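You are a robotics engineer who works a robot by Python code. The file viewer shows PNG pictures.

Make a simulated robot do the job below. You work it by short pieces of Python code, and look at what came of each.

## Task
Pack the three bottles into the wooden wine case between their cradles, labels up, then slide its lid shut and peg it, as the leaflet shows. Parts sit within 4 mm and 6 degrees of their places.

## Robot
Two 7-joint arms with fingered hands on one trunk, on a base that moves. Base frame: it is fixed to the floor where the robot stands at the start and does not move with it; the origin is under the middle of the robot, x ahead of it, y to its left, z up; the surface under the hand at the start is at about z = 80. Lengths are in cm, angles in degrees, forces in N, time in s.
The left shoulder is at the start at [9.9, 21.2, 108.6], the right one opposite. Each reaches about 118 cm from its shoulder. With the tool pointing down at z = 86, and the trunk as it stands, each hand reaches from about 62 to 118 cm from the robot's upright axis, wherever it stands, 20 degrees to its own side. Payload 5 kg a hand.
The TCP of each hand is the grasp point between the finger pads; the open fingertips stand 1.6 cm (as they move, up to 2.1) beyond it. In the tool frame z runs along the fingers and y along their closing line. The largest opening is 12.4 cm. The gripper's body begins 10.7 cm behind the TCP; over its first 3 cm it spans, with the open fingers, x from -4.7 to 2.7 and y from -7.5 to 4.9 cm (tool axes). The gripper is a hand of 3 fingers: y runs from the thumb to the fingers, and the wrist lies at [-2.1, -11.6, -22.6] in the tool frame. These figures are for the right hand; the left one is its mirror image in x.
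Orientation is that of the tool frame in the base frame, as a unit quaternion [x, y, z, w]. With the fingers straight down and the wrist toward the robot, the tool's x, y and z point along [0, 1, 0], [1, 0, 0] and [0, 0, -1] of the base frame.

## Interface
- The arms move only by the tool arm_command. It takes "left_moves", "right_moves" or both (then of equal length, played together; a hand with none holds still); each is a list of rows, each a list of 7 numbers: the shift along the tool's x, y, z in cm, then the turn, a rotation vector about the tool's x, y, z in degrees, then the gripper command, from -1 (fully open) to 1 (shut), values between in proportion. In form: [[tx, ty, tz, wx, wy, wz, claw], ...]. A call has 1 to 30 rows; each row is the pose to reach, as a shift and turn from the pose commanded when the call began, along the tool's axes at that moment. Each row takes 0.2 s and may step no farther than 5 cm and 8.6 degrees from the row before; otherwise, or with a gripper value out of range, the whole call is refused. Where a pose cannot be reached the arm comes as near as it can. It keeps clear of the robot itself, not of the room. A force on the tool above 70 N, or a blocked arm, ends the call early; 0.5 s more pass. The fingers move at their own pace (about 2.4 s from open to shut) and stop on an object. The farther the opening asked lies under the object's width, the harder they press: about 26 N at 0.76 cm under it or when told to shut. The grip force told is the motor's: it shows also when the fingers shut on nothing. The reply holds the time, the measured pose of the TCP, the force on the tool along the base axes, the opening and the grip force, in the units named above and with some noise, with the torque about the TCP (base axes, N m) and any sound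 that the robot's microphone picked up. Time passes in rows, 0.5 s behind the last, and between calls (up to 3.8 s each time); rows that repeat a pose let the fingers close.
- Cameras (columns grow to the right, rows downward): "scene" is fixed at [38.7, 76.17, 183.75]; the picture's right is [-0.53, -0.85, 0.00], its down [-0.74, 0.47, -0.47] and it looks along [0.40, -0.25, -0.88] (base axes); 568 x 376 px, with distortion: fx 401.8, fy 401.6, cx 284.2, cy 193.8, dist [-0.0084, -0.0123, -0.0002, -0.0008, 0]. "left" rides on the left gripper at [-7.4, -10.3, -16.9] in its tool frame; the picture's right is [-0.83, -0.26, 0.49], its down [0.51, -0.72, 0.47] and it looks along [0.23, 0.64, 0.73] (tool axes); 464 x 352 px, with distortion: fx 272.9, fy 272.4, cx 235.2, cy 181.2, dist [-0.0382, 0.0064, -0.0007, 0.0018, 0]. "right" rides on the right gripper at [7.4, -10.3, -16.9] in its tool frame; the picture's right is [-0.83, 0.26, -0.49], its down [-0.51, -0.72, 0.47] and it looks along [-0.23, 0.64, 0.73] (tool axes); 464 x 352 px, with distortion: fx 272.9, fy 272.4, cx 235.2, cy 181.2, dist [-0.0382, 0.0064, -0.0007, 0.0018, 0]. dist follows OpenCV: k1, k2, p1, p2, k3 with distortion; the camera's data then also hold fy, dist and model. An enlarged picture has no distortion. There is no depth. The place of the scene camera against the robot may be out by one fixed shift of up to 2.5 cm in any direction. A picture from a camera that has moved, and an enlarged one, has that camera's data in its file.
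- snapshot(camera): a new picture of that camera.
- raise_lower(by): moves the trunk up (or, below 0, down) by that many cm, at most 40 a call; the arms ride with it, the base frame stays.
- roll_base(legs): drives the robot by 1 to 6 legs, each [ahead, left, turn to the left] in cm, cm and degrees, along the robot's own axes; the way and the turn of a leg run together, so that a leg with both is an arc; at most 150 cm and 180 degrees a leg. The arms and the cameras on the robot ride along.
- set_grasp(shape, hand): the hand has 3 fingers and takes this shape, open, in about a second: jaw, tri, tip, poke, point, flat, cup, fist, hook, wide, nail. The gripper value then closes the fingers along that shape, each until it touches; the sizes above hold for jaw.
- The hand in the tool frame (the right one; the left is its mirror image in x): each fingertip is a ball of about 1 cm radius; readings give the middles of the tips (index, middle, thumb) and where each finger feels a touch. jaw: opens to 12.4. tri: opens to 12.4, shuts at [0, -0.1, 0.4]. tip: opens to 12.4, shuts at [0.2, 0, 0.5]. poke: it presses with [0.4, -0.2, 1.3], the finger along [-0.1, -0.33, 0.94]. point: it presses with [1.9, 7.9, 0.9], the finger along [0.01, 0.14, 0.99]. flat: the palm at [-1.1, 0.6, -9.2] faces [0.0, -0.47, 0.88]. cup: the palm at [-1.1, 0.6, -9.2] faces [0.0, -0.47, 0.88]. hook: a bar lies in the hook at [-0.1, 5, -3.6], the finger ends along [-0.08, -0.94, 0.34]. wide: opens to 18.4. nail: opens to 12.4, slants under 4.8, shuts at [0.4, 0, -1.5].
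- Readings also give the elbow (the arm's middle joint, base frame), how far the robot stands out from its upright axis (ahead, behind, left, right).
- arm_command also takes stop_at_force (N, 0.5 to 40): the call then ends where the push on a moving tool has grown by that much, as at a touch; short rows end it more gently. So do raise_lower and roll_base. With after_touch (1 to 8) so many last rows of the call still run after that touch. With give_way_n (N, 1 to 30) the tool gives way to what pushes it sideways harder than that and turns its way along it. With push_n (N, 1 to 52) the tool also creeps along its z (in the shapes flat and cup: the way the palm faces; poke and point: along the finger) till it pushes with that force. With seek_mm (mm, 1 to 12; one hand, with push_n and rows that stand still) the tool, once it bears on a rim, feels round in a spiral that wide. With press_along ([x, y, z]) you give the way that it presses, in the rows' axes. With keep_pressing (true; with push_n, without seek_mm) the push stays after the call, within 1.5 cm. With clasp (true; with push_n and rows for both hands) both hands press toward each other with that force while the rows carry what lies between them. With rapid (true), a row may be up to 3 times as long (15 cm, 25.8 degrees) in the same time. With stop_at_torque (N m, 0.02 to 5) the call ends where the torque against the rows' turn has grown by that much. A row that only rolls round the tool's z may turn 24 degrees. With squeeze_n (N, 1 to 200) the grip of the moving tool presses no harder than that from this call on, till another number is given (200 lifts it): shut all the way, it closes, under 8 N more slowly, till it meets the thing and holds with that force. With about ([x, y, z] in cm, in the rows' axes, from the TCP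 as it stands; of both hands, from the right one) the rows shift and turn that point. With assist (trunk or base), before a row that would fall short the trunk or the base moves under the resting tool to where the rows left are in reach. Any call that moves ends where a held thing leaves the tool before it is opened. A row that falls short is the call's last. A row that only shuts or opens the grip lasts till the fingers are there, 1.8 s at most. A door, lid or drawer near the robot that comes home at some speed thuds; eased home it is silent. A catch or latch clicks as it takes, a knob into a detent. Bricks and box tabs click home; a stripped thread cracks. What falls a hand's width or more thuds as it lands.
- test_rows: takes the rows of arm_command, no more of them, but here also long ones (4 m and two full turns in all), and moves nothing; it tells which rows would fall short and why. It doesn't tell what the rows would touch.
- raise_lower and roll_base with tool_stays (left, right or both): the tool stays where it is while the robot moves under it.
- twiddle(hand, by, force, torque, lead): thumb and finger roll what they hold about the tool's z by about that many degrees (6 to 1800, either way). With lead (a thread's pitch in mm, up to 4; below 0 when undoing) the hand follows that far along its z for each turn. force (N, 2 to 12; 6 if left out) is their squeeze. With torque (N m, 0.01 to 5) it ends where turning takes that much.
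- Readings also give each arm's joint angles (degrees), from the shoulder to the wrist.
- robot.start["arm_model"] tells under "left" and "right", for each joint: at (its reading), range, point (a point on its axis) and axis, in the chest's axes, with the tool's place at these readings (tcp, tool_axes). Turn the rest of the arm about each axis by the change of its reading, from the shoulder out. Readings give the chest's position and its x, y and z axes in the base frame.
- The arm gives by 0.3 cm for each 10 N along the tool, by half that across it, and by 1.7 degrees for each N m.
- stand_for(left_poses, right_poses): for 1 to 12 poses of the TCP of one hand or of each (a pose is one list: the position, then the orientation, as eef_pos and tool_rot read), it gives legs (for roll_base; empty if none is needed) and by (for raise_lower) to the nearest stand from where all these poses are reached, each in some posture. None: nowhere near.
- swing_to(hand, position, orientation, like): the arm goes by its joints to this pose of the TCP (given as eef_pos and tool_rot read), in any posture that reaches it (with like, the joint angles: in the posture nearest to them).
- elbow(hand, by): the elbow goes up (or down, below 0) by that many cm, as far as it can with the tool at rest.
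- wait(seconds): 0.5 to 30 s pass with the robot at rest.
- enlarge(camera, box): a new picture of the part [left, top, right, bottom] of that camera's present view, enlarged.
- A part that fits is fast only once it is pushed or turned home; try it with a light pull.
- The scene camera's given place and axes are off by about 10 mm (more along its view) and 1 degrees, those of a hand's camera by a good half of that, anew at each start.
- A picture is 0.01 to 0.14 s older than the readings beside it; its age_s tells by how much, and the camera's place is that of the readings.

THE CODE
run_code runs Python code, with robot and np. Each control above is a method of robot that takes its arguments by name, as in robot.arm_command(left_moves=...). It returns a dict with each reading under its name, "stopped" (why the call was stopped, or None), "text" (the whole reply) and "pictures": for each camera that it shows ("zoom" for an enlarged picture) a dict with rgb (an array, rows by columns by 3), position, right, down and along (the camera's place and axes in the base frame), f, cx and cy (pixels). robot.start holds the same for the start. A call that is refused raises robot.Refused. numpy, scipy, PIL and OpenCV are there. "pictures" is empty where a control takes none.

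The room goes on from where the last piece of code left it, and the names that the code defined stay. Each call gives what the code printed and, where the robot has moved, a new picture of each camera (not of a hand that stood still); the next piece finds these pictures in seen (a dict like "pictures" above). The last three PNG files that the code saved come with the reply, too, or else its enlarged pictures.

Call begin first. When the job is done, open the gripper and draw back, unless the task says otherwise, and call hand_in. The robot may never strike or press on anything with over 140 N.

Request:
begin()

```text
The code runs in /workdir/runs/start0.
time_s: 0.0
left_eef_pos: [45.58, 59.6, 109.64]
left_tool_rot: [0.707, 0.707, 0.0, 0.0]
left_force: [-0.9, 0.0, -0.5]
left_ft_torque: [0.0, 0.0, 0.01]
left_opening: 12.37
left_grip_force: 0.1
left_shape: jaw
left_fingertips: [[-0.88, 7.11, 0.37], [1.64, 7.04, 0.47], [-0.03, -7.22, 0.2]]
left_joint angles: [25.2, 71.1, 64.0, 119.2, 85.7, -108.6, 12.6]
left_elbow: [9.18, 67.29, 96.19]
right_eef_pos: [68.3, 12.79, 109.2]
right_tool_rot: [0.708, 0.707, 0.0, 0.001]
right_force: [0.5, -0.1, -0.5]
right_ft_torque: [0.01, 0.03, -0.01]
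right_opening: 12.32
right_grip_force: 0.0
right_shape: jaw
right_fingertips: [[0.82, 7.11, 0.36], [-1.65, 7.23, 0.46], [-0.07, -7.21, 0.23]]
right_joint angles: [126.7, 12.5, -61.3, 106.2, 58.0, -115.2, 77.2]
right_elbow: [56.99, -28.68, 110.94]
trunk travel left (down, up): [-27.5, 28.8]
robot x, y, heading: [-0.16, -0.08, 0.2]
stands out: [77.7, 29.7, 75.0, 36.3]
chest position: [8.42, 0.09, 109.88]
chest axes: [[0.8074, 0.0, -0.59], [0.0, 1.0, 0.0], [0.59, 0.0, 0.8074]]
at 0 s; pictures: scene, right, left
```

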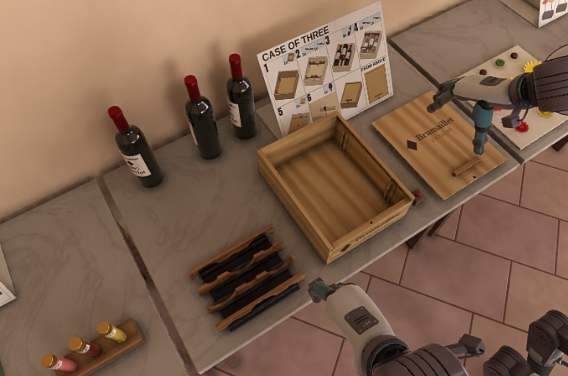

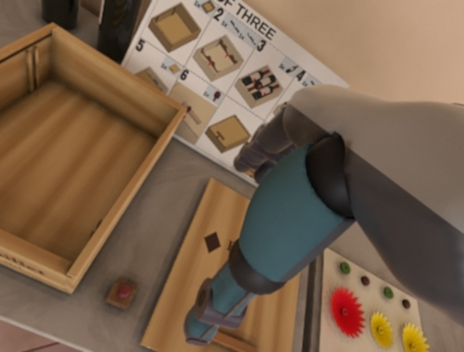

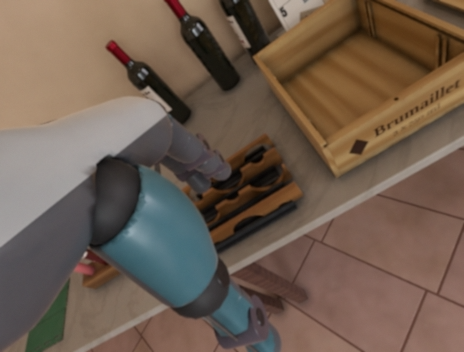

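```python
from PIL import Image
import json
def save(p,name): Image.fromarray(p['rgb']).save(name)
r=robot.enlarge(camera='scene',box=[250,0,400,140]); save(r['pictures']['zoom'],'a.png')
r=robot.enlarge(camera='scene',box=[170,205,320,345]); save(r['pictures']['zoom'],'b.png')
r=robot.enlarge(camera='scene',box=[250,100,440,280]); save(r['pictures']['zoom'],'c.png')
print(r['pictures']['zoom']['rgb'].shape, {k:v for k,v in r['pictures']['zoom'].items() if k!='rgb'})
print(robot.start.keys()); print(robot.start['arm_model'])
```

```text
(377, 568, 3) {'position': array([ 38.7 ,  76.17, 183.75]), 'right': array([-0.533 , -0.8461,  0.    ]), 'down': array([-0.7446,  0.4691, -0.475 ]), 'along': array([ 0.4019, -0.2532, -0.88  ]), 'f': 837.6, 'cx': 156.7, 'cy': 196.1, 'age_s': 0.087}
dict_keys(['stopped', 'text', 'time_s', 'left_eef_pos', 'left_tool_rot', 'left_force', 'left_ft_torque', 'left_opening', 'left_grip_force', 'left_shape', 'left_fingertips', 'left_joint angles', 'left_elbow', 'right_eef_pos', 'right_tool_rot', 'right_force', 'right_ft_torque', 'right_opening', 'right_grip_force', 'right_shape', 'right_fingertips', 'right_joint angles', 'right_elbow', 'trunk travel left (down, up)', 'robot x, y, heading', 'stands out', 'chest position', 'chest axes', 'pictures', 'arm_model'])
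{'left': {'at': [25.24, 71.05, 63.99, 119.23, 85.73, -108.62, 12.63], 'range': [[-66.0, 170.0], [-23.0, 147.0], [-147.0, 147.0], [2.0, 144.0], [-164.0, 164.0], [-115.0, 115.0], [-172.0, 172.0]], 'point': [[2.0, 12.79, 0.0], [2.0, 21.17, 0.0], [3.99, 34.75, -4.22], [8.75, 67.47, -10.62], [8.71, 68.02, 3.95], [7.58, 61.8, 33.31], [12.84, 61.8, 31.71]], 'axis': [[0.0, -1.0, 0.0], [0.9045, 0.0, 0.4264], [-0.1385, -0.9458, 0.2937], [0.9898, -0.1424, 0.008], [0.0377, 0.2071, -0.9776], [-0.0634, -0.9758, -0.2092], [-0.9571, 0.0001, 0.2897]], 'slides': [False, False, False, False, False, False, False], 'tcp': [30.23, 59.66, 21.93], 'tool_axes': [[0.0001, 1.0, 0.0], [0.8074, -0.0001, 0.5901], [0.5901, -0.0001, -0.8074]]}, 'right': {'at': [126.74, 12.45, -61.3, 106.23, 57.96, -115.16, 77.22], 'range': [[-66.0, 170.0], [-23.0, 147.0], [-147.0, 147.0], [2.0, 144.0], [-164.0, 164.0], [-115.0, 115.0], [-172.0, 172.0]], 'point': [[2.0, -12.8, 0.0], [2.0, -21.17, 0.0], [13.23, -24.27, 8.38], [38.95, -28.41, 29.73], [36.58, -15.82, 36.69], [26.1, 10.68, 46.15], [31.36, 10.68, 44.55]], 'axis': [[0.0, -1.0, 0.0], [0.5982, 0.0, -0.8014], [0.7825, -0.2156, 0.5841], [-0.6077, -0.4689, 0.641], [-0.349, 0.8826, 0.3148], [0.2823, -0.2213, 0.9334], [0.9572, 0.0, -0.2895]], 'slides': [False, False, False, False, False, False, False], 'tcp': [48.75, 12.82, 34.78], 'tool_axes': [[0.0, 1.0, 0.0001], [0.8073, 0.0, 0.5902], [0.5902, 0.0001, -0.8073]]}}
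at 0 s; pictures: a.png, b.png, c.png
```

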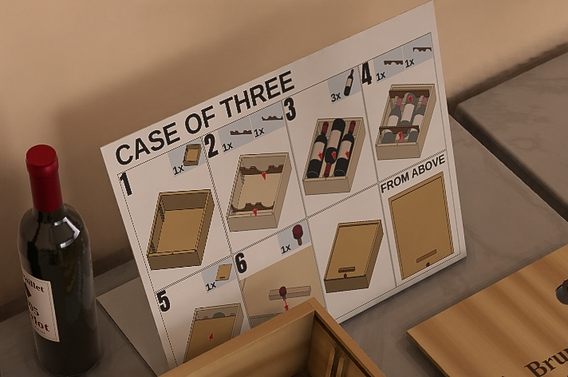

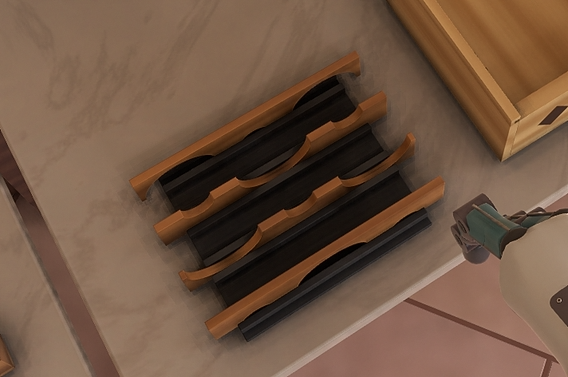

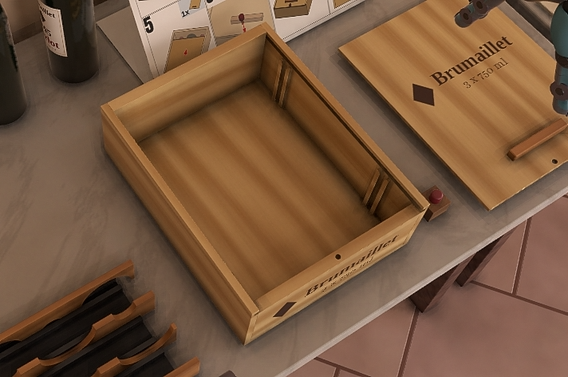

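```python
r=robot.enlarge(camera='scene',box=[300,20,395,85]); save(r['pictures']['zoom'],'a.png')
r=robot.enlarge(camera='right',box=[190,5,310,115]); save(r['pictures']['zoom'],'b.png')
r=robot.enlarge(camera='right',box=[120,50,260,165]); save(r['pictures']['zoom'],'c.png')
```

```text
at 0 s; pictures: a.png, b.png, c.png
```

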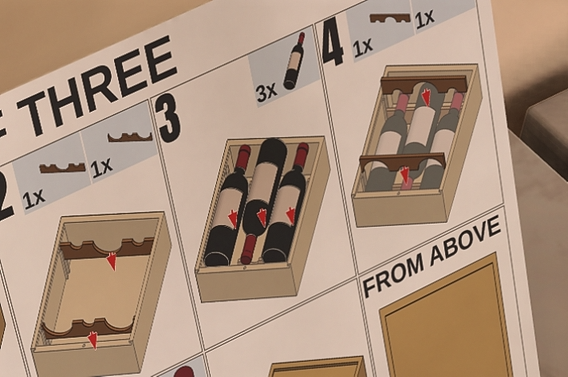

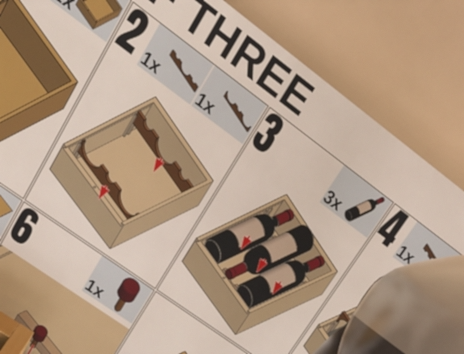

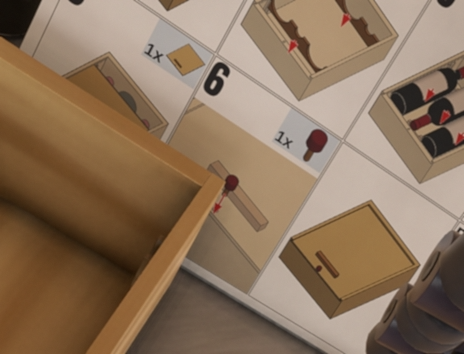

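```python
import time, cv2
from scipy.spatial.transform import Rotation as Rot
np.set_printoptions(precision=2,suppress=True,linewidth=160)
def ray(p,u,v):
    fx=p['f']; fy=p.get('fy',fx)
    if 'dist' in p and p['dist'] is not None:
        K=np.array([[fx,0,p['cx']],[0,fy,p['cy']],[0,0,1.]])
        x,y=cv2.undistortPoints(np.array([[[u,v]]],float),K,np.array(p['dist'],float))[0,0]
    else: x=(u-p['cx'])/fx; y=(v-p['cy'])/fy
    d=x*np.array(p['right'])+y*np.array(p['down'])+np.array(p['along'])
    return np.array(p['position'],float),d/np.linalg.norm(d)
def onz(p,u,v,z):
    o,d=ray(p,u,v); return o+d*(z-o[2])/d[2]
def proj(p,X):
    X=np.atleast_2d(np.array(X,float))-p['position']
    c=np.stack([X@p['right'],X@p['down'],X@p['along']],1)
    x=c[:,0]/c[:,2]; y=c[:,1]/c[:,2]
    if 'dist' in p and p['dist'] is not None:
        k1,k2,p1,p2,k3=p['dist']; r2=x*x+y*y; k=1+k1*r2+k2*r2*r2+k3*r2**3
        x,y=x*k+2*p1*x*y+p2*(r2+2*x*x), y*k+p1*(r2+2*y*y)+2*p2*x*y
    return np.stack([p['f']*x+p['cx'],p.get('fy',p['f'])*y+p['cy']],1)
def tri(obs):
    A=np.zeros((3,3)); b=np.zeros(3)
    for p,u,v in obs:
        o,d=ray(p,u,v); M=np.eye(3)-np.outer(d,d); A+=M; b+=M@o
    X=np.linalg.solve(A,b)
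    return X,[float(np.linalg.norm(proj(p,X)[0]-[u,v])) for p,u,v in obs]
S0=robot.start['pictures']
for k,p in S0.items(): print(k,{a:b for a,b in p.items() if a!='rgb'})
s=S0['scene']
for n,(u,v,z) in dict(case_fl_b=(327,264,80),case_fl_t=(333,248,91),case_bl=(258,150,91),case_br=(337,111,91),case_fr=(414,198,91),b1=(151,181,80),b2=(210,152,80),b3=(246,132,80),lid_fl=(444,200,81),lid_bl=(373,123,81),lid_fr=(506,158,81),peg=(418,194,83),c1l=(188,275,85),c1r=(273,226,85),c4l=(217,327,85),c4r=(304,274,85),tab1=(200,373,80),tab2=(522,163,80)).items():
    print(n,onz(s,u,v,z))
```

```text
scene {'position': array([ 38.7 ,  76.17, 183.75]), 'right': array([-0.53, -0.85,  0.  ]), 'down': array([-0.74,  0.47, -0.47]), 'along': array([ 0.4 , -0.25, -0.88]), 'f': 401.8, 'cx': 284.2, 'cy': 193.8, 'fy': 401.6, 'dist': array([-0.01, -0.01, -0.  , -0.  ,  0.  ]), 'model': 'radial', 'age_s': 0.087}
right {'position': array([ 57.96,  20.3 , 126.  ]), 'right': array([ 0.26, -0.83,  0.49]), 'down': array([-0.72, -0.51, -0.47]), 'along': array([ 0.64, -0.23, -0.73]), 'f': 272.9, 'cx': 235.2, 'cy': 181.2, 'fy': 272.4, 'dist': array([-0.04,  0.01, -0.  ,  0.  ,  0.  ]), 'model': 'radial', 'age_s': 0.031}
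left {'position': array([ 35.29,  52.28, 126.71]), 'right': array([-0.26, -0.83, -0.49]), 'down': array([-0.72,  0.51, -0.47]), 'along': array([ 0.64,  0.23, -0.73]), 'f': 272.9, 'cx': 235.2, 'cy': 181.2, 'fy': 272.4, 'dist': array([-0.04,  0.01, -0.  ,  0.  ,  0.  ]), 'model': 'radial', 'age_s': 0.026}
case_fl_b [61.84 48.01 80.  ]
case_fl_t [61.94 47.42 91.  ]
case_bl [96.69 48.26 91.  ]
case_br [96.27 21.46 91.  ]
case_fr [61.92 21.45 91.  ]
b1 [110.96  77.66  80.  ]
b2 [110.88  57.96  80.  ]
b3 [111.62  44.67  80.  ]
lid_fl [59.29  8.63 81.  ]
lid_bl [92.3   8.65 81.  ]
lid_fr [ 59.9  -17.65  81.  ]
peg [64.3  14.91 83.  ]
c1l [77.03 80.66 85.  ]
c1r [77.1  55.52 85.  ]
c4l [61.9  80.38 85.  ]
c4r [61.67 55.79 85.  ]
tab1 [55.85 88.92 80.  ]
tab2 [ 56.16 -21.4   80.  ]
at 0 s; pictures: none, as the robot has not moved
```

```python
def mosaic(cam,box,scale=4):
    """undistorted high-res pinhole picture over box (px of the cam's view)"""
    W,H=(568,376) if cam=='scene' else (464,352)
    tw,th=W/scale,H/scale
    l,t,r_,b=box
    nx=int(np.ceil((r_-l)/(tw*0.9))); ny=int(np.ceil((b-t)/(th*0.9)))
    xs=np.linspace(l,max(l,r_-tw),nx) if nx>1 else [min(max(0,(l+r_-tw)/2),W-tw)]
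    ys=np.linspace(t,max(t,b-th),ny) if ny>1 else [min(max(0,(t+b-th)/2),H-th)]
    tiles=[]
    for y in ys:
        for x in xs:
            x0=int(min(max(0,round(x)),W-int(tw))); y0=int(min(max(0,round(y)),H-int(th)))
            tiles.append(robot.enlarge(camera=cam,box=[x0,y0,x0+int(tw),y0+int(th)])['pictures']['zoom'])
    f0,cx0,cy0=(401.8,284.2,193.8) if cam=='scene' else (272.9,235.2,181.2)
    F=f0*scale; CX=(cx0-l)*scale; CY=(cy0-t)*scale
    w,h=int((r_-l)*scale),int((b-t)*scale)
    acc=np.zeros((h,w,3)); wt=np.zeros((h,w))
    for z in tiles:
        s=F/z['f']; M=np.array([[s,0,CX-s*z['cx']],[0,s,CY-s*z['cy']]])
        hh,ww=z['rgb'].shape[:2]
        m=np.minimum.outer(np.minimum(np.arange(hh),np.arange(hh)[::-1])+.01,np.minimum(np.arange(ww),np.arange(ww)[::-1])+.01).astype(np.float32)
        im=cv2.warpAffine(z['rgb'].astype(np.float32),M,(w,h),flags=cv2.INTER_LINEAR,borderMode=cv2.BORDER_REPLICATE)
        mm=cv2.warpAffine(m,M,(w,h),flags=cv2.INTER_LINEAR)
        acc+=im*mm[...,None]; wt+=mm
    out=(acc/np.maximum(wt,1e-6)[...,None]).clip(0,255).astype(np.uint8)
    P={k:np.mean([z[k] for z in tiles],0) for k in ('position','right','down','along')}
    P.update(rgb=out,f=F,cx=CX,cy=CY,cam=cam)
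    return P
def bright(rgb,g=0.7): return (255*(rgb/255.)**g).astype(np.uint8)
def sv(p,name,g=0.75): Image.fromarray(bright(p['rgb'],g)).save(name)
t0=time.time()
M_case=mosaic('scene',[245,100,435,275],6); sv(M_case,'a.png')
M_bot=mosaic('scene',[95,45,270,195],6); sv(M_bot,'b.png')
M_cr=mosaic('scene',[180,215,315,340],6); sv(M_cr,'c.png')
print(time.time()-t0, M_case['right'],M_case['position'])
```

```text
24.924263954162598 [-0.53 -0.85  0.  ] [ 38.7   76.17 183.75]
at 0 s; pictures: a.png, b.png, c.png
```

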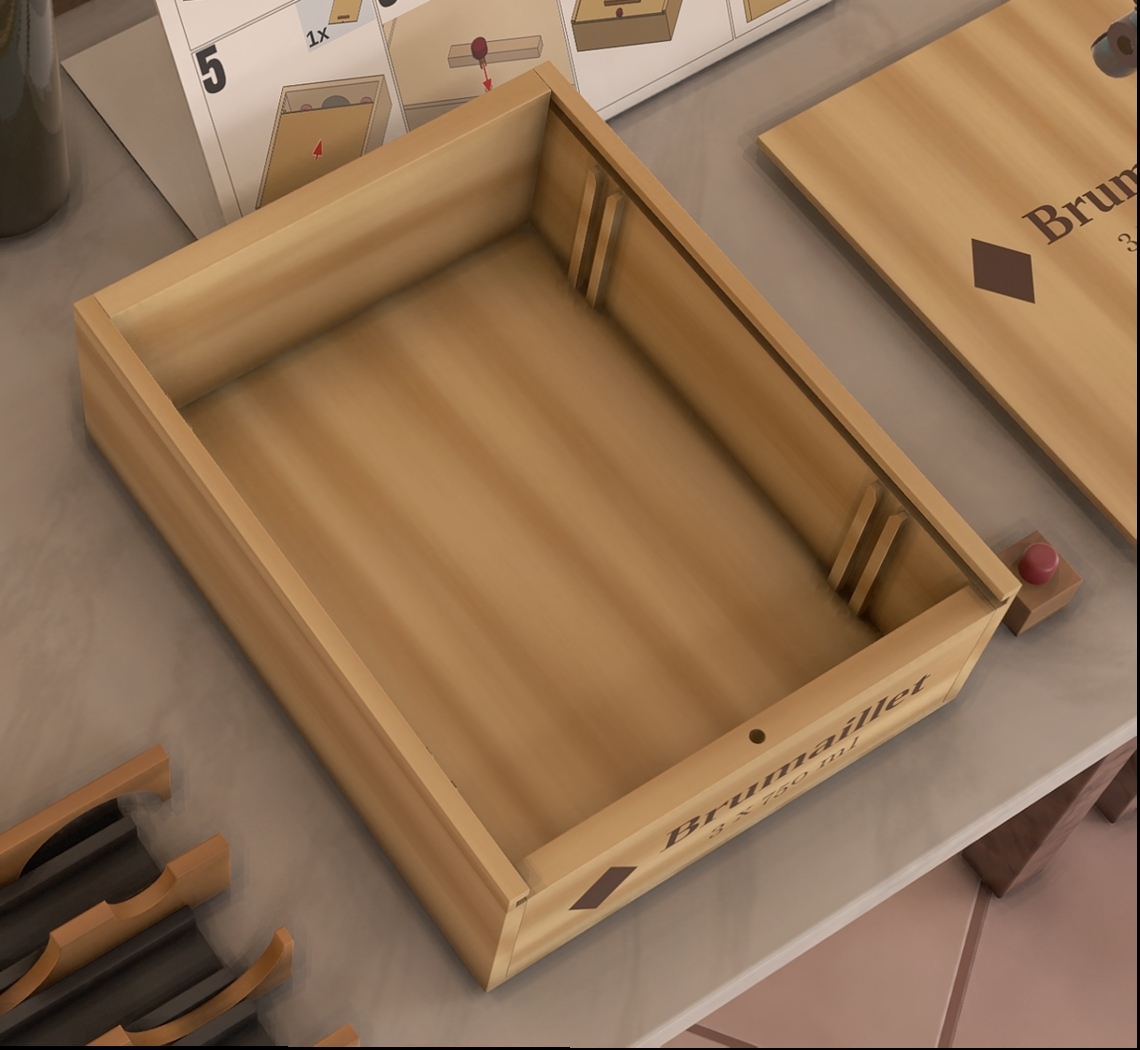

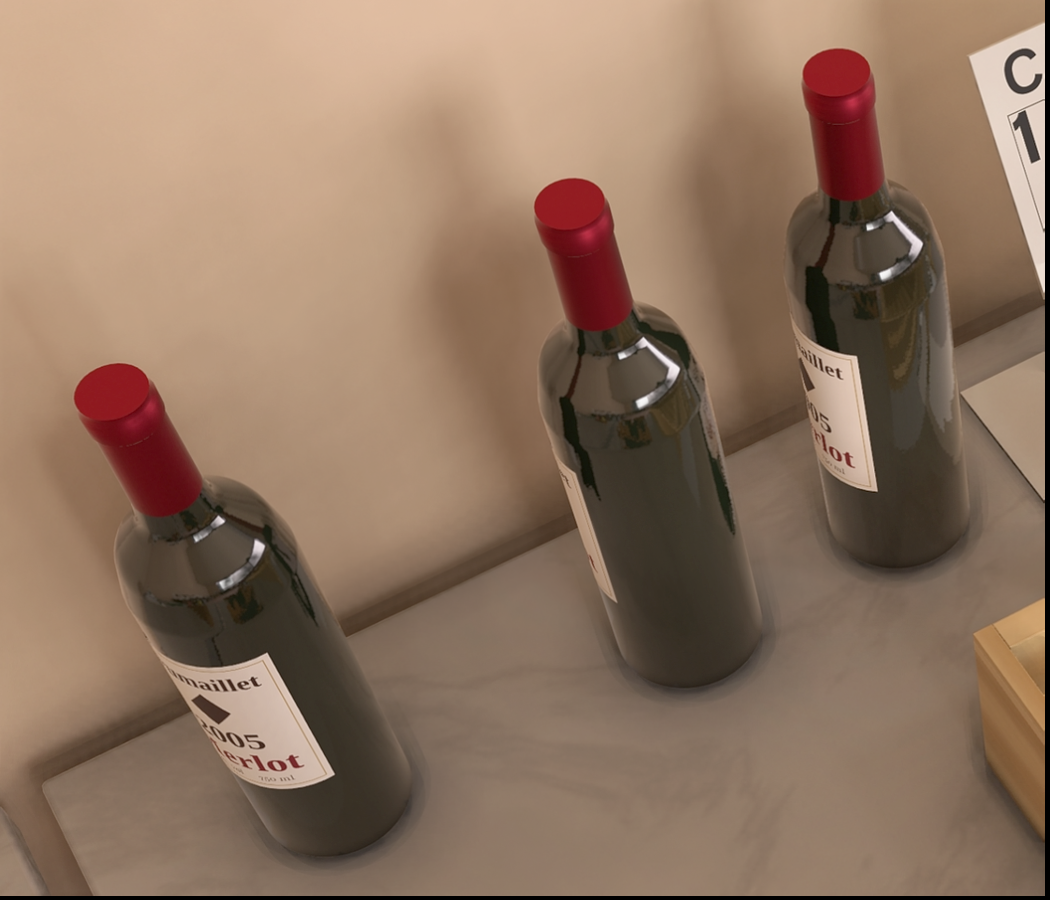

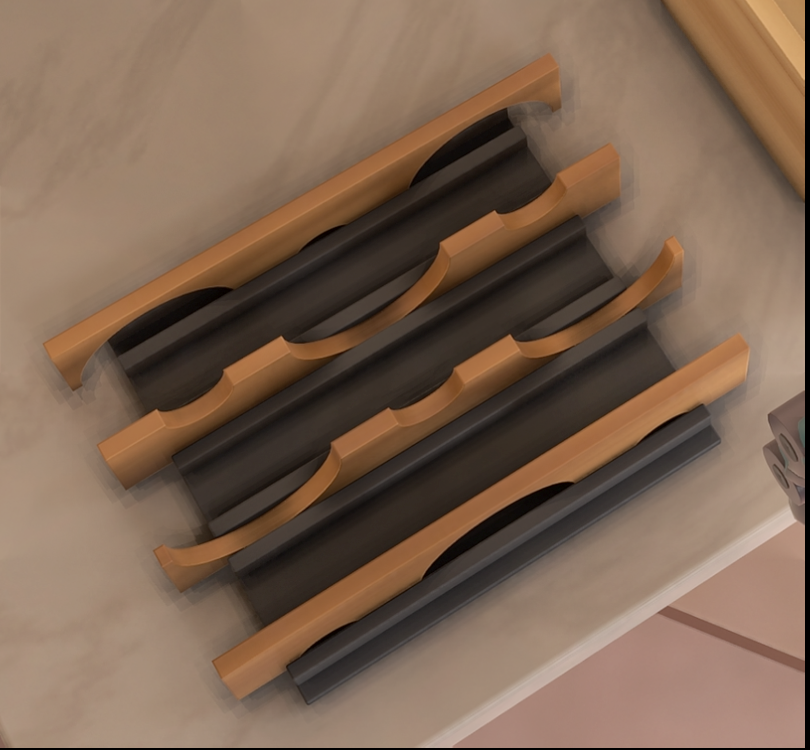

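```python
def height_at(p,uvb,uvt,zb=80):
    B=onz(p,*uvb,zb); o,d=ray(p,*uvt)
    t=((B[:2]-o[:2])@d[:2])/(d[:2]@d[:2]); X=o+t*d
    return B,X
for a,b in [((486,990),(513,902)),((86,430),(75,304)),((953,703),(1021,586))]:
    print(height_at(M_case,a,b))
Z=90.3
for n,uv in dict(bl=(75,304),br=(549,63),fr=(1021,586),fl=(513,902),in_bl=(109,316),in_br=(551,91),fl_in=(529,891),fr_in=(1004,597),bl_side_in=(95,295)).items(): print(n,onz(M_case,*uv,Z))
print('front wall',[onz(M_case,*uv,Z-1.2) for uv in [(757,736),(515,865),(972,586),(533,894),(997,609)]])
print('floor',[onz(M_case,*uv,80.8) for uv in [(531,226),(182,408),(570,280),(586,302),(829,584),(851,611),(884,636)]])
print('cradles')
for n,(a,b) in dict(c1=((76,391),(54,359)),c2=((127,490),(109,457)),c3=((182,592),(164,562)),c4=((241,702),(223,675)),c1r=((562,107),(559,68)),c2r=((620,193),(618,157)),c3r=((683,284),(683,251)),c4r=((748,380),(751,348))).items(): print(n,height_at(M_cr,a,b,80.5))
print('bottles')
for n,uv in dict(b1=(112,392),b2=(570,204),b3=(837,72)).items(): print(n,onz(M_bot,*uv,110))
for n,uvs in dict(b1=[(262,826),(330,856),(390,836),(412,790)],b2=[(622,660),(690,688),(745,668),(763,625)],b3=[(830,540),(895,568),(950,550),(970,512)]).items(): print(n,[onz(M_bot,*uv,80.2) for uv in uvs])
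```

```text
(array([61.78, 48.4 , 80.  ]), array([61.73, 48.35, 91.24]))
(array([96.53, 48.63, 80.  ]), array([96.49, 48.54, 91.14]))
(array([61.55, 21.55, 80.  ]), array([61.69, 21.61, 91.73]))
bl [97.01 48.29 90.3 ]
br [96.92 21.1  90.3 ]
fr [62.05 20.76 90.3 ]
fl [61.96 48.07 90.3 ]
in_bl [95.58 47.29 90.3 ]
in_br [95.43 22.05 90.3 ]
fl_in [62.   47.24 90.3 ]
fr_in [62.03 21.75 90.3 ]
bl_side_in [96.95 47.24 90.3 ]
front wall [array([62.83, 34.48, 89.1 ]), array([63.55, 46.69, 89.1 ]), array([63.51, 21.89, 89.1 ]), array([62.11, 46.8 , 89.1 ]), array([62.04, 21.71, 89.1 ])]
floor [array([94.44, 22.7 , 80.8 ]), array([94.63, 44.1 , 80.8 ]), array([90.56, 23.  , 80.8 ]), array([89.01, 23.11, 80.8 ]), array([69.45, 22.9 , 80.8 ]), array([67.74, 22.94, 80.8 ]), array([65.85, 22.46, 80.8 ])]
cradles
c1 (array([76.89, 80.42, 80.5 ]), array([76.89, 80.4 , 85.16]))
c2 (array([71.83, 80.47, 80.5 ]), array([71.86, 80.28, 85.43]))
c3 (array([66.77, 80.44, 80.5 ]), array([66.79, 80.3 , 85.7 ]))
c4 (array([61.53, 80.42, 80.5 ]), array([61.55, 80.31, 86.15]))
c1r (array([77. , 55.5, 80.5]), array([77.01, 55.52, 84.97]))
c2r (array([72.  , 55.47, 80.5 ]), array([72.04, 55.54, 84.91]))
c3r (array([66.86, 55.38, 80.5 ]), array([66.92, 55.46, 84.85]))
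c4r (array([61.68, 55.35, 80.5 ]), array([61.73, 55.41, 85.09]))
bottles
b1 [112.59  76.97 110.  ]
b2 [111.99  57.46 110.  ]
b3 [112.76  44.52 110.  ]
b1 [array([112.24,  80.98,  80.2 ]), array([108.85,  78.81,  80.2 ]), array([108.33,  75.85,  80.2 ]), array([110.19,  73.83,  80.2 ])]
b2 [array([111.6 ,  61.47,  80.2 ]), array([108.2,  59.3,  80.2]), array([107.79,  56.35,  80.2 ]), array([109.66,  54.3 ,  80.2 ])]
b3 [array([112.59,  48.73,  80.2 ]), array([109.17,  46.72,  80.2 ]), array([108.64,  43.68,  80.2 ]), array([110.23,  41.53,  80.2 ])]
at 0 s; pictures: none, as the robot has not moved
```

```python
AM=robot.start['arm_model']
ST=dict(robot.start)
def upd(r):
    for k,v in r.items():
        if k not in('pictures',): ST[k]=v
    return r
def pose(h,r=None):
    r=r or ST
    return np.array(r[h+'_eef_pos'],float),Rot.from_quat(r[h+'_tool_rot']).as_matrix()
def chest(r=None):
    r=r or ST
    R=np.array(r['chest axes'],float).T; u,_,vt=np.linalg.svd(R)
    return np.array(r['chest position'],float),u@vt
def fk_c(h,q):
    m=AM[h]; R=np.eye(3); t=np.zeros(3); pts=[];axs=[]
    for i in range(7):
        a=np.array(m['axis'][i]); a=a/np.linalg.norm(a); p=np.array(m['point'][i])
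        pts.append(R@p+t); axs.append(R@a)
        Ri=Rot.from_rotvec(a*np.radians(q[i]-m['at'][i])).as_matrix()
        t=t+R@(p-Ri@p); R=R@Ri
    return R@np.array(m['tcp'])+t, R@np.array(m['tool_axes']).T, np.array(pts), np.array(axs)
def fk(h,q,ch=None):
    c,Rc=ch or chest(); p,R,pts,axs=fk_c(h,q)
    return Rc@p+c,Rc@R,pts@Rc.T+c,axs@Rc.T
for h in('left','right'):
    p,R,pts,axs=fk(h,ST[h+'_joint angles']); print(p,ST[h+'_eef_pos']); print(R); print(pts); print((pts-p)@R)
print(robot.start['text'])
print([x for x in dir(robot) if not x.startswith('_')])
print(repr(ST['left_tool_rot']),repr(ST['left_eef_pos']))
```

```text
[ 45.78  59.77 109.77] [45.58, 59.6, 109.64]
[[-0.  1. -0.]
 [ 1.  0.  0.]
 [ 0. -0. -1.]]
[[ 10.03  12.88 108.7 ]
 [ 10.03  21.26 108.7 ]
 [  9.15  34.84 104.13]
 [  9.22  67.57  96.18]
 [ 17.79  68.12 107.97]
 [ 34.21  61.89 132.33]
 [ 37.52  61.89 127.93]]
[[-46.89 -35.75   1.03]
 [-38.51 -35.75   1.04]
 [-24.93 -36.64   5.62]
 [  7.79 -36.57  13.6 ]
 [  8.34 -28.     1.81]
 [  2.14 -11.57 -22.55]
 [  2.14  -8.27 -18.16]]
[ 68.33  12.84 109.15] [68.3, 12.79, 109.2]
[[ 0.  1. -0.]
 [ 1. -0. -0.]
 [-0. -0. -1.]]
[[ 10.03 -12.71 108.7 ]
 [ 10.03 -21.08 108.7 ]
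 [ 24.04 -24.19 108.83]
 [ 57.4  -28.36 110.87]
 [ 59.62 -15.77 117.89]
 [ 56.79  10.73 131.71]
 [ 60.08  10.72 127.31]]
[[-25.62 -58.27   0.55]
 [-33.99 -58.26   0.56]
 [-37.08 -44.25   0.41]
 [-41.21 -10.88  -1.68]
 [-28.63  -8.69  -8.71]
 [ -2.14 -11.57 -22.55]
 [ -2.14  -8.27 -18.15]]
time_s: 0.0
left_eef_pos: [45.58, 59.6, 109.64]
left_tool_rot: [0.707, 0.707, 0.0, 0.0]
left_force: [-0.9, 0.0, -0.5]
left_ft_torque: [0.0, 0.0, 0.01]
left_opening: 12.37
left_grip_force: 0.1
left_shape: jaw
left_fingertips: [[-0.88, 7.11, 0.37], [1.64, 7.04, 0.47], [-0.03, -7.22, 0.2]]
left_joint angles: [25.2, 71.1, 64.0, 119.2, 85.7, -108.6, 12.6]
left_elbow: [9.18, 67.29, 96.19]
right_eef_pos: [68.3, 12.79, 109.2]
right_tool_rot: [0.708, 0.707, 0.0, 0.001]
right_force: [0.5, -0.1, -0.5]
right_ft_torque: [0.01, 0.03, -0.01]
right_opening: 12.32
right_grip_force: 0.0
right_shape: jaw
right_fingertips: [[0.82, 7.11, 0.36], [-1.65, 7.23, 0.46], [-0.07, -7.21, 0.23]]
right_joint angles: [126.7, 12.5, -61.3, 106.2, 58.0, -115.2, 77.2]
right_elbow: [56.99, -28.68, 110.94]
trunk travel left (down, up): [-27.5, 28.8]
robot x, y, heading: [-0.16, -0.08, 0.2]
stands out: [77.7, 29.7, 75.0, 36.3]
chest position: [8.42, 0.09, 109.88]
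chest axes: [[0.8074, 0.0, -0.59], [0.0, 1.0, 0.0], [0.59, 0.0, 0.8074]]
['Refused', 'start']
[0.707, 0.707, 0.0, 0.0] [45.58, 59.6, 109.64]
at 0 s; pictures: none, as the robot has not moved
```

```python
GRIP={'left':-1.0,'right':-1.0}
def Rz(a): return Rot.from_euler('z',a,degrees=True).as_matrix()
def Ry(a): return Rot.from_euler('y',a,degrees=True).as_matrix()
def Rx(a): return Rot.from_euler('x',a,degrees=True).as_matrix()
RD=np.array([[0,1,0],[1,0,0],[0,0,-1.]]).T   # tool down, wrist toward robot
def quat(R): return Rot.from_matrix(R).as_quat().tolist()
def ang(Ra,Rb): return np.degrees(np.linalg.norm(Rot.from_matrix(Ra.T@Rb).as_rotvec()))
def g_of(w): return float(np.clip(1-2*w/12.4,-1,1))
def interp(p0,R0,p1,R1,v=3.0,w=6.0,nmin=1,ease=True):
    rv=Rot.from_matrix(R0.T@R1).as_rotvec()
    n=int(max(nmin,np.ceil(np.linalg.norm(p1-p0)/v),np.ceil(np.degrees(np.linalg.norm(rv))/w)))
    s=np.arange(1,n+1)/n
    if ease and n>=3:
        st=np.ones(n+2); st[0]=st[-1]=0.4; s=np.cumsum(st)/st.sum()
    return [(p0+(p1-p0)*k,R0@Rot.from_rotvec(rv*k).as_matrix()) for k in s]
def rows_of(h,path,g,base=None):
    p0,R0=base or pose(h)
    gs=g if hasattr(g,'__len__') else [g]*len(path)
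    return [list(map(float,R0.T@(p-p0)))+list(map(float,np.degrees(Rot.from_matrix(R0.T@R).as_rotvec())))+[float(gg)] for (p,R),gg in zip(path,gs)]
def brief(h,r=None):
    r=r or ST; p,R=pose(h,r)
    return f"{h} p={p} z={R[:,2]} y={R[:,1]} F={r[h+'_force']} T={r[h+'_ft_torque']} open={r[h+'_opening']} gf={r[h+'_grip_force']} q={r[h+'_joint angles']} stop={r.get('stopped')}"
LAST={}
def cmd(**kw):
    r=upd(robot.arm_command(**kw)); LAST['r']=r
    for k,v in r['pictures'].items(): LAST[k]=v
    extra=[k for k in r if k not in robot.start]
    for k in extra:
        if 'mean' not in k: print('   *',k,r[k])
    return r
def run_path(h,path,g=None,**kw):
    if g is None: g=GRIP[h]
    GRIP[h]=g
    r=None; base=pose(h)
    nch=int(np.ceil(len(path)/30)); sz=int(np.ceil(len(path)/nch))
    for i in range(0,len(path),sz):
        seg=path[i:i+sz]
        r=cmd(**{h+'_moves':rows_of(h,seg,g,base)},**kw)
        if r['stopped']: print('STOPPED:',r['stopped']); return r
        base=seg[-1]
    return r
def mkpath(h,wps,v=3.0,w=6.0):
    p0,R0=pose(h); path=[]
    for p,R in wps:
        p=p0 if p is None else np.array(p,float); R=R0 if R is None else R
        path+=interp(p0,R0,p,R,v,w); p0,R0=p,R
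    return path
def go(h,p=None,R=None,g=None,v=3.0,w=6.0,via=(),fine=0,**kw):
    p0,R0=pose(h); p=p0 if p is None else np.array(p,float); R=R0 if R is None else R
    r=run_path(h,mkpath(h,list(via)+[(p,R)],v,w),g,**kw)
    for i in range(fine):
        p1,R1=pose(h)
        if r['stopped'] or (np.linalg.norm(p1-p)<0.06 and ang(R1,R)<0.25): break
        r=run_path(h,[(p,R),(p,R)],g,**kw)
    return r
def test(h,wps):
    path=[(np.array(p,float),R) for p,R in wps]
    r=robot.test_rows(**{h+'_moves':rows_of(h,path,GRIP[h])}); return r['text']
def ik(h,p,R,q0,ch=None,it=80,margin=3):
    lim=np.array(AM[h]['range']); lo,hi=lim[:,0]+margin,lim[:,1]-margin
    q=np.clip(np.array(q0,float),lo,hi); ch=ch or chest()
    for i in range(it):
        pp,RR,pts,axs=fk(h,q,ch)
        e=np.r_[(p-pp)/30,Rot.from_matrix(R@RR.T).as_rotvec()]
        if np.linalg.norm(e)<2e-3: return q,True
        J=np.vstack([np.cross(axs,pp-pts).T/30,axs.T])
        act=np.ones(7)
        for k in range(3):
            Jw=J*act; dq=np.degrees(Jw.T@np.linalg.solve(Jw@Jw.T+2e-3*np.eye(6),e))
            bad=((q<=lo)&(dq<0))|((q>=hi)&(dq>0))
            if not bad.any(): break
            act[bad]=0
        q=np.clip(q+dq*min(1,20/max(1e-9,np.abs(dq).max())),lo,hi)
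    return q,False
print(test('left',[([70,45,108],RD),([85,45,108],RD),([75,70,104],RD),([70,35,104],RD)]))
print(robot.stand_for(left_poses=[[72,68,84]+quat(RD),[67,68,84]+quat(RD),[68.5,35,84]+quat(RD),[90,35,84]+quat(RD),[68.5,35,100]+quat(RD),[72,68,100]+quat(RD)])['text'])
```

```text
every row is in reach
left fingertips at the last pose, as now bent (base frame): [[77.1, 34.2, 103.6], [77.1, 36.7, 103.5], [62.8, 35.1, 103.8]]
legs: []
by: 0.0
at 0 s; pictures: scene
```

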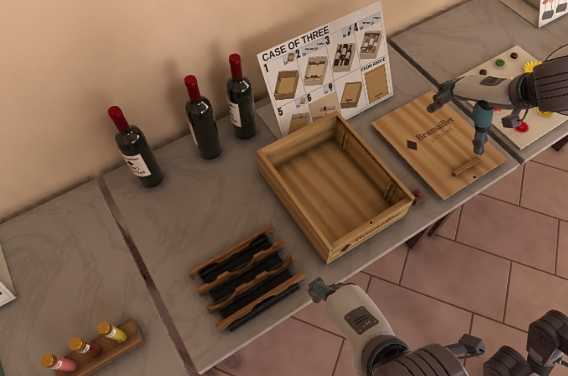

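```python
VIEWS=[]
def survey(h,scale=2):
    r=upd(robot.wait(seconds=0.5))
    P=mosaic(h,[0,0,464,352],scale); P['tool']=pose(h); P['hand']=h; VIEWS.append(P); return P
M_all=mosaic('scene',[90,0,568,376],3)
RV=[((66,22,103),RD),((75,15,103),Rz(35)@RD),((65,5,105),Ry(-20)@RD),((64,8,102),Rz(-25)@RD),((66,-15,100),RD),((72,-18,100),Rz(40)@RD)]
print(test('right',RV))
survey('right')
for p,R in RV:
    r=go('right',p,R); print(brief('right'))
    if r['stopped']: break
    survey('right')
def sheet(ims,name,cols=3,w=520):
    ims=[cv2.resize(i,(w,int(w*i.shape[0]/i.shape[1])),interpolation=cv2.INTER_AREA) for i in ims]
    H=max(i.shape[0] for i in ims); rows=int(np.ceil(len(ims)/cols)); out=np.zeros((rows*H,cols*w,3),np.uint8)
    for k,i in enumerate(ims): out[k//cols*H:k//cols*H+i.shape[0],k%cols*w:k%cols*w+w]=i
    Image.fromarray(out).save(name)
sheet([v['rgb'] for v in VIEWS[1:]],'a.png',3,400)
```

```text
every row is in reach
right fingertips at the last pose, as now bent (base frame): [[76.7, -12.7, 99.5], [78.4, -14.5, 99.4], [66.4, -22.6, 99.7]]
   * right joints allow a turn about the tool's z of [110.0, -230.0]
right p=[ 65.87  22.17 103.  ] z=[ 0. -0. -1.] y=[ 1. -0.  0.] F=[0.4, 0.1, 0.1] T=[0.02, -0.02, 0.05] open=12.35 gf=0.0 q=[138.9, 7.1, -80.7, 102.7, 67.1, -100.8, 91.4] stop=None
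   * right joints allow a turn about the tool's z of [160.0, -150.0]
right p=[ 75.08  15.01 103.01] z=[ 0. -0. -1.] y=[0.82 0.58 0.  ] F=[0.4, 0.6, 0.6] T=[0.01, 0.0, -0.01] open=12.35 gf=0.0 q=[132.2, 20.4, -76.0, 98.3, 72.4, -78.0, 43.8] stop=None
   * right joints allow a turn about the tool's z of [80.0, -260.0]
right p=[ 65.09   4.92 104.91] z=[ 0.34  0.01 -0.94] y=[ 0.94 -0.    0.34] F=[-0.3, 0.2, -0.7] T=[0.01, -0.01, -0.02] open=12.35 gf=0.1 q=[140.0, 28.7, -79.6, 129.3, 52.2, -103.1, 92.9] stop=None
   * right joints allow a turn about the tool's z of [70.0, -270.0]
right p=[ 63.66   7.81 102.18] z=[ 0. -0. -1.] y=[ 0.91 -0.42  0.  ] F=[-0.3, -0.5, -0.2] T=[0.03, 0.0, 0.01] open=12.36 gf=0.1 q=[150.5, 19.1, -89.4, 114.6, 80.4, -106.3, 115.8] stop=None
   * right joints allow a turn about the tool's z of [110.0, -230.0]
right p=[ 66.14 -14.66  99.86] z=[ 0.01 -0.   -1.  ] y=[1.   0.   0.01] F=[-1.5, -1.2, 0.0] T=[-0.04, 0.01, 0.03] open=12.36 gf=0.0 q=[145.2, 54.5, -88.7, 127.8, 72.5, -85.8, 73.7] stop=None
   * right joints allow a turn about the tool's z of [160.0, -180.0]
right p=[ 71.89 -18.34  99.88] z=[-0. -0. -1.] y=[ 0.77  0.64 -0.  ] F=[0.4, -0.9, 0.6] T=[-0.01, 0.02, 0.01] open=12.36 gf=0.1 q=[140.8, 59.6, -85.4, 113.1, 92.9, -66.5, 16.4] stop=None
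at 16 s; pictures: scene, right, a.png
```

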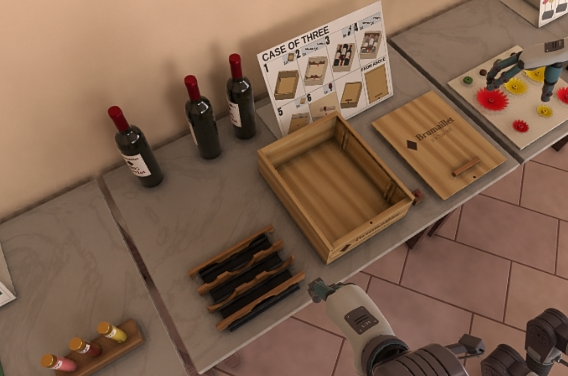

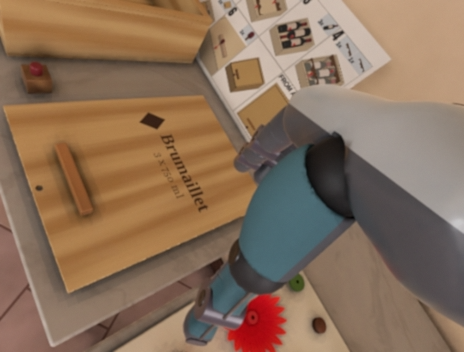

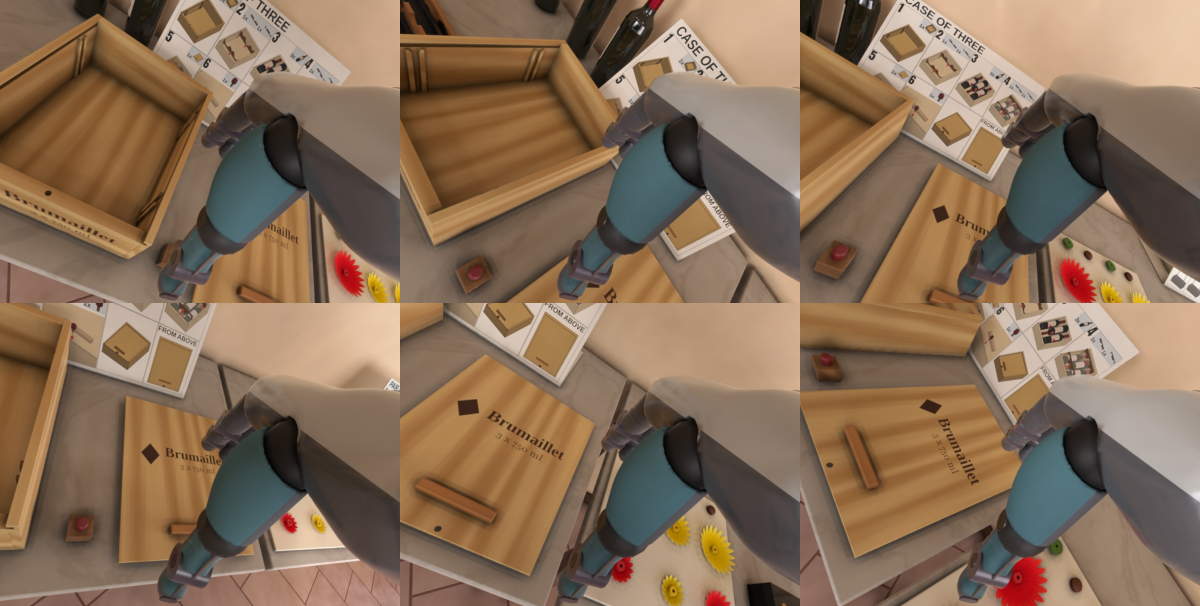

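```python
def cmd(**kw):
    r=upd(robot.arm_command(**kw)); LAST['r']=r
    for k,v in r['pictures'].items(): LAST[k]=v
    for k in r:
        if k not in robot.start and 'mean' not in k and 'joints allow' not in k: print('   *',k,r[k])
    return r
M_all=mosaic('scene',[90,0,568,376],3)
LV=[((60,52,103),Ry(-10)@RD),((66,48,103),RD),((78,52,103),Rz(-30)@RD),((70,36,103),Rz(25)@RD),((72,62,103),Rz(-45)@RD),((66,80,99),RD),((68,72,100),Rz(25)@RD),((78,72,104),Ry(-25)@RD)]
print(test('left',LV))
survey('left')
for p,R in LV:
    r=go('left',p,R); print(brief('left'))
    if r['stopped']: break
    survey('left')
sheet([v['rgb'] for v in VIEWS[7:]],'a.png',3,400)
```

```text
every row is in reach
left fingertips at the last pose, as now bent (base frame): [[84.7, 71.1, 106.5], [84.7, 73.6, 106.4], [71.6, 72.0, 100.7]]
left p=[ 60.11  52.   103.03] z=[ 0.17 -0.   -0.99] y=[0.99 0.   0.17] F=[0.0, -0.5, 0.0] T=[-0.03, -0.02, -0.02] open=12.37 gf=0.0 q=[21.0, 78.5, 49.0, 122.6, 77.6, -80.3, 24.3] stop=None
left p=[ 66.07  48.02 102.75] z=[-0. -0. -1.] y=[ 1. -0. -0.] F=[-0.1, -1.2, -1.4] T=[0.0, -0.06, 0.04] open=12.37 gf=0.1 q=[16.5, 97.3, 41.1, 114.1, 86.6, -72.8, 30.3] stop=None
left p=[ 77.88  52.   103.03] z=[ 0.    0.01 -1.  ] y=[ 0.86 -0.5  -0.  ] F=[0.0, 1.2, 0.4] T=[0.03, 0.01, 0.01] open=12.37 gf=0.0 q=[-2.7, 111.6, 47.2, 85.2, 118.7, -61.2, -21.9] stop=None
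left p=[ 70.06  36.24 102.94] z=[ 0.  0. -1.] y=[0.91 0.42 0.  ] F=[-0.4, 0.0, 0.0] T=[-0.02, 0.01, 0.0] open=12.37 gf=0.0 q=[12.6, 121.4, 36.7, 118.3, 82.3, -71.8, 76.2] stop=None
left p=[ 71.78  61.68 103.19] z=[-0. -0. -1.] y=[ 0.71 -0.7  -0.  ] F=[0.0, 0.0, -0.4] T=[0.02, 0.0, 0.02] open=12.37 gf=0.1 q=[3.2, 106.8, 42.1, 76.4, 129.4, -74.1, -48.6] stop=None
left p=[66.15 80.   98.8 ] z=[ 0. -0. -1.] y=[1. 0. 0.] F=[0.8, 0.6, -1.0] T=[0.0, 0.0, 0.01] open=12.37 gf=0.1 q=[17.7, 91.3, 37.8, 76.4, 95.4, -71.5, -13.5] stop=None
left p=[ 67.82  71.93 100.04] z=[ 0. -0. -1.] y=[0.9  0.43 0.  ] F=[-0.1, -1.0, -0.3] T=[0.03, -0.01, 0.0] open=12.37 gf=0.0 q=[18.8, 92.1, 37.0, 93.2, 75.0, -75.7, 29.5] stop=None
left p=[ 77.99  72.12 104.02] z=[ 0.42  0.   -0.91] y=[ 0.91 -0.    0.42] F=[0.2, -0.2, 0.1] T=[-0.01, -0.02, 0.02] open=12.37 gf=0.2 q=[14.8, 94.0, 35.4, 85.1, 96.4, -41.1, -4.2] stop=None
at 39 s; pictures: scene, left, a.png
```

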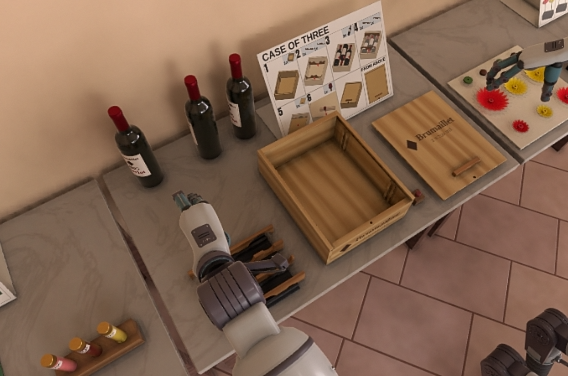

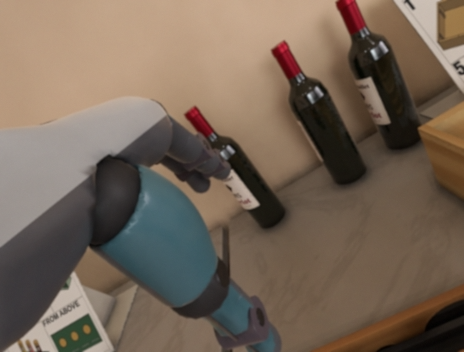

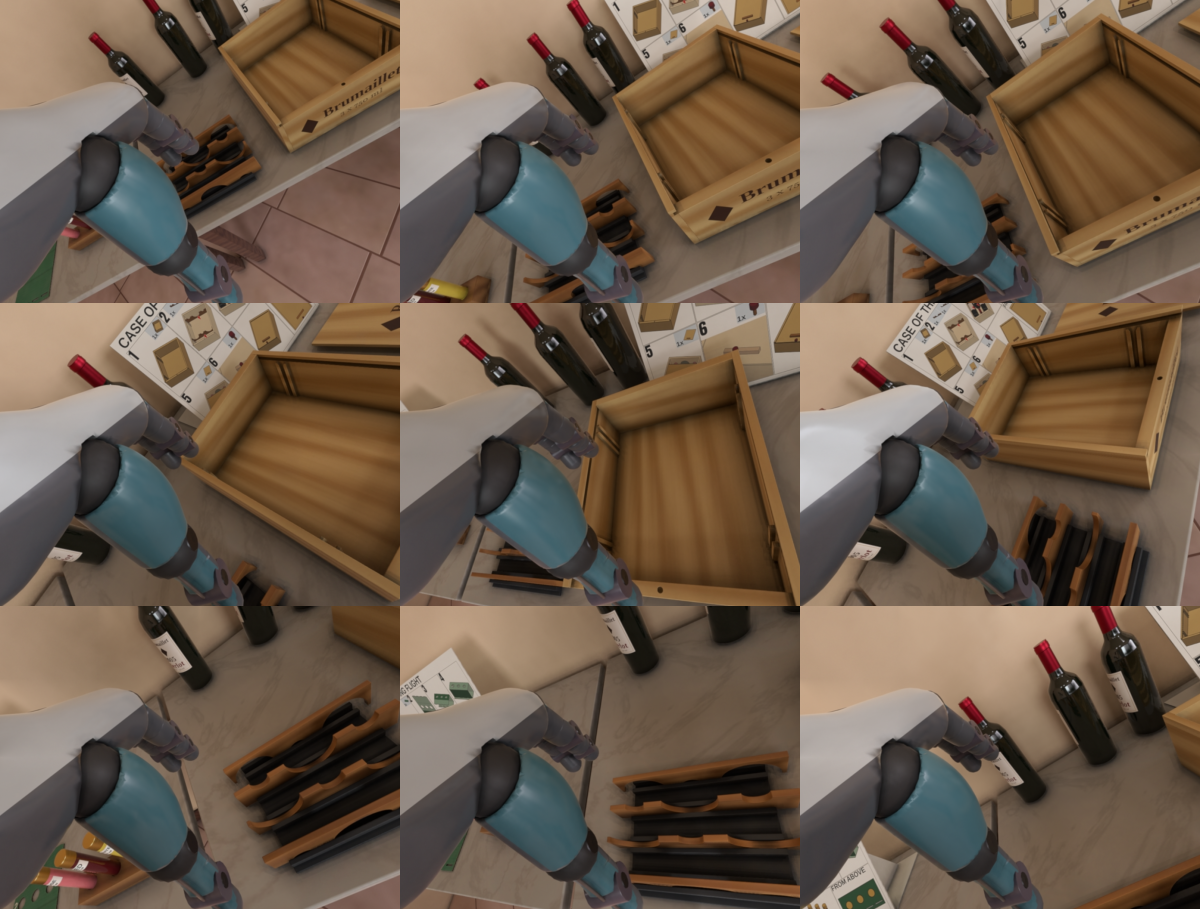

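```python
from scipy.optimize import least_squares
from scipy.sparse import lil_matrix
M_all['hand']='scene'
ALL=VIEWS+[M_all]
def handmask(P):
    h,w=P['rgb'].shape[:2]; m=np.full((h,w),255,np.uint8); s=w/464
    poly=np.array([(225,160),(285,80),(370,80),(464,120),(464,335),(400,300),(345,235),(290,290),(255,352),(172,352),(195,280),(240,225),(245,190)],float)
    if P['hand']=='left': poly[:,0]=466-poly[:,0]
    if P['hand']!='scene': cv2.fillPoly(m,[(poly*s).astype(np.int32)],0)
    m[:8]=0;m[-12:]=0;m[:,:8]=0;m[:,-12:]=0
    return m
sift=cv2.SIFT_create(6000,contrastThreshold=0.012,enable_precise_upscale=True)
FE=[]
for P in ALL:
    g=cv2.cvtColor(bright(P['rgb']),cv2.COLOR_RGB2GRAY)
    k,d=sift.detectAndCompute(g,handmask(P)); d=np.sqrt(d/d.sum(1,keepdims=True))
    FE.append((np.array([x.pt for x in k]),d.astype(np.float32)))
print([len(f[0]) for f in FE])
def Rcam(P):
    R=np.stack([P['right'],P['down'],P['along']],1); u,_,vt=np.linalg.svd(R); return u@vt
def dirs(P,uv):
    d=np.c_[(uv[:,0]-P['cx'])/P['f'],(uv[:,1]-P['cy'])/P['f'],np.ones(len(uv))]@Rcam(P).T
    return d/np.linalg.norm(d,axis=1,keepdims=True)
bf=cv2.BFMatcher(); PAIRS=[]
for i in range(len(ALL)):
    for j in range(i+1,len(ALL)):
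        ms=[a for a,b in bf.knnMatch(FE[i][1],FE[j][1],k=2) if a.distance<0.72*b.distance]
        if not ms: continue
        ua=FE[i][0][[m.queryIdx for m in ms]]; ub=FE[j][0][[m.trainIdx for m in ms]]
        da,db=dirs(ALL[i],ua),dirs(ALL[j],ub); b=ALL[j]['position']-ALL[i]['position']
        n=np.cross(da,db); nn=np.linalg.norm(n,axis=1); dist=np.abs(n@b)/nn
        ta=np.einsum('ij,ij->i',np.cross(b,db),n)/nn**2
        X=ALL[i]['position']+da*ta[:,None]
        ok=(dist<2.5)&(ta>10)&(nn>0.08)&(X[:,2]>76)&(X[:,2]<115)&(X[:,0]<125)&(X[:,0]>50)
        if ok.sum()>=6: PAIRS.append((i,j,ua[ok],ub[ok]))
print([(i,j,len(a)) for i,j,a,b in PAIRS])
```

```text
[1057, 1135, 644, 1333, 744, 726, 989, 741, 828, 751, 707, 802, 807, 556, 475, 651, 3230]
[(0, 1, 354), (0, 2, 86), (0, 3, 350), (0, 4, 55), (0, 5, 17), (0, 6, 160), (0, 7, 9), (0, 8, 66), (0, 9, 57), (0, 10, 133), (0, 11, 48), (0, 12, 101), (0, 15, 11), (0, 16, 94), (1, 2, 81), (1, 3, 242), (1, 4, 33), (1, 6, 82), (1, 7, 19), (1, 8, 73), (1, 9, 103), (1, 10, 135), (1, 11, 85), (1, 12, 103), (1, 15, 19), (1, 16, 80), (2, 3, 71), (2, 4, 11), (2, 7, 14), (2, 8, 31), (2, 9, 37), (2, 10, 103), (2, 11, 71), (2, 12, 74), (2, 15, 21), (2, 16, 59), (3, 4, 126), (3, 5, 54), (3, 6, 183), (3, 7, 12), (3, 8, 98), (3, 9, 61), (3, 10, 206), (3, 11, 71), (3, 12, 160), (3, 15, 20), (3, 16, 163), (4, 5, 85), (4, 6, 77), (4, 8, 15), (4, 9, 10), (4, 10, 21), (4, 11, 19), (4, 12, 10), (4, 16, 44), (5, 6, 137), (5, 8, 10), (5, 10, 8), (5, 16, 23), (6, 8, 27), (6, 9, 18), (6, 10, 48), (6, 11, 13), (6, 12, 57), (6, 16, 78), (7, 8, 73), (7, 9, 47), (7, 10, 22), (7, 11, 34), (7, 12, 9), (7, 15, 22), (7, 16, 12), (8, 9, 149), (8, 10, 112), (8, 11, 73), (8, 12, 52), (8, 15, 34), (8, 16, 32), (9, 10, 93), (9, 11, 131), (9, 12, 49), (9, 15, 38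), (9, 16, 41), (10, 11, 91), (10, 12, 234), (10, 14, 6), (10, 15, 12), (10, 16, 116), (11, 12, 26), (11, 15, 24), (11, 16, 23), (12, 13, 9), (12, 16, 105), (13, 14, 27), (13, 15, 28), (13, 16, 19), (14, 16, 6), (15, 16, 9)]
at 39 s; pictures: none, as the robot has not moved
```

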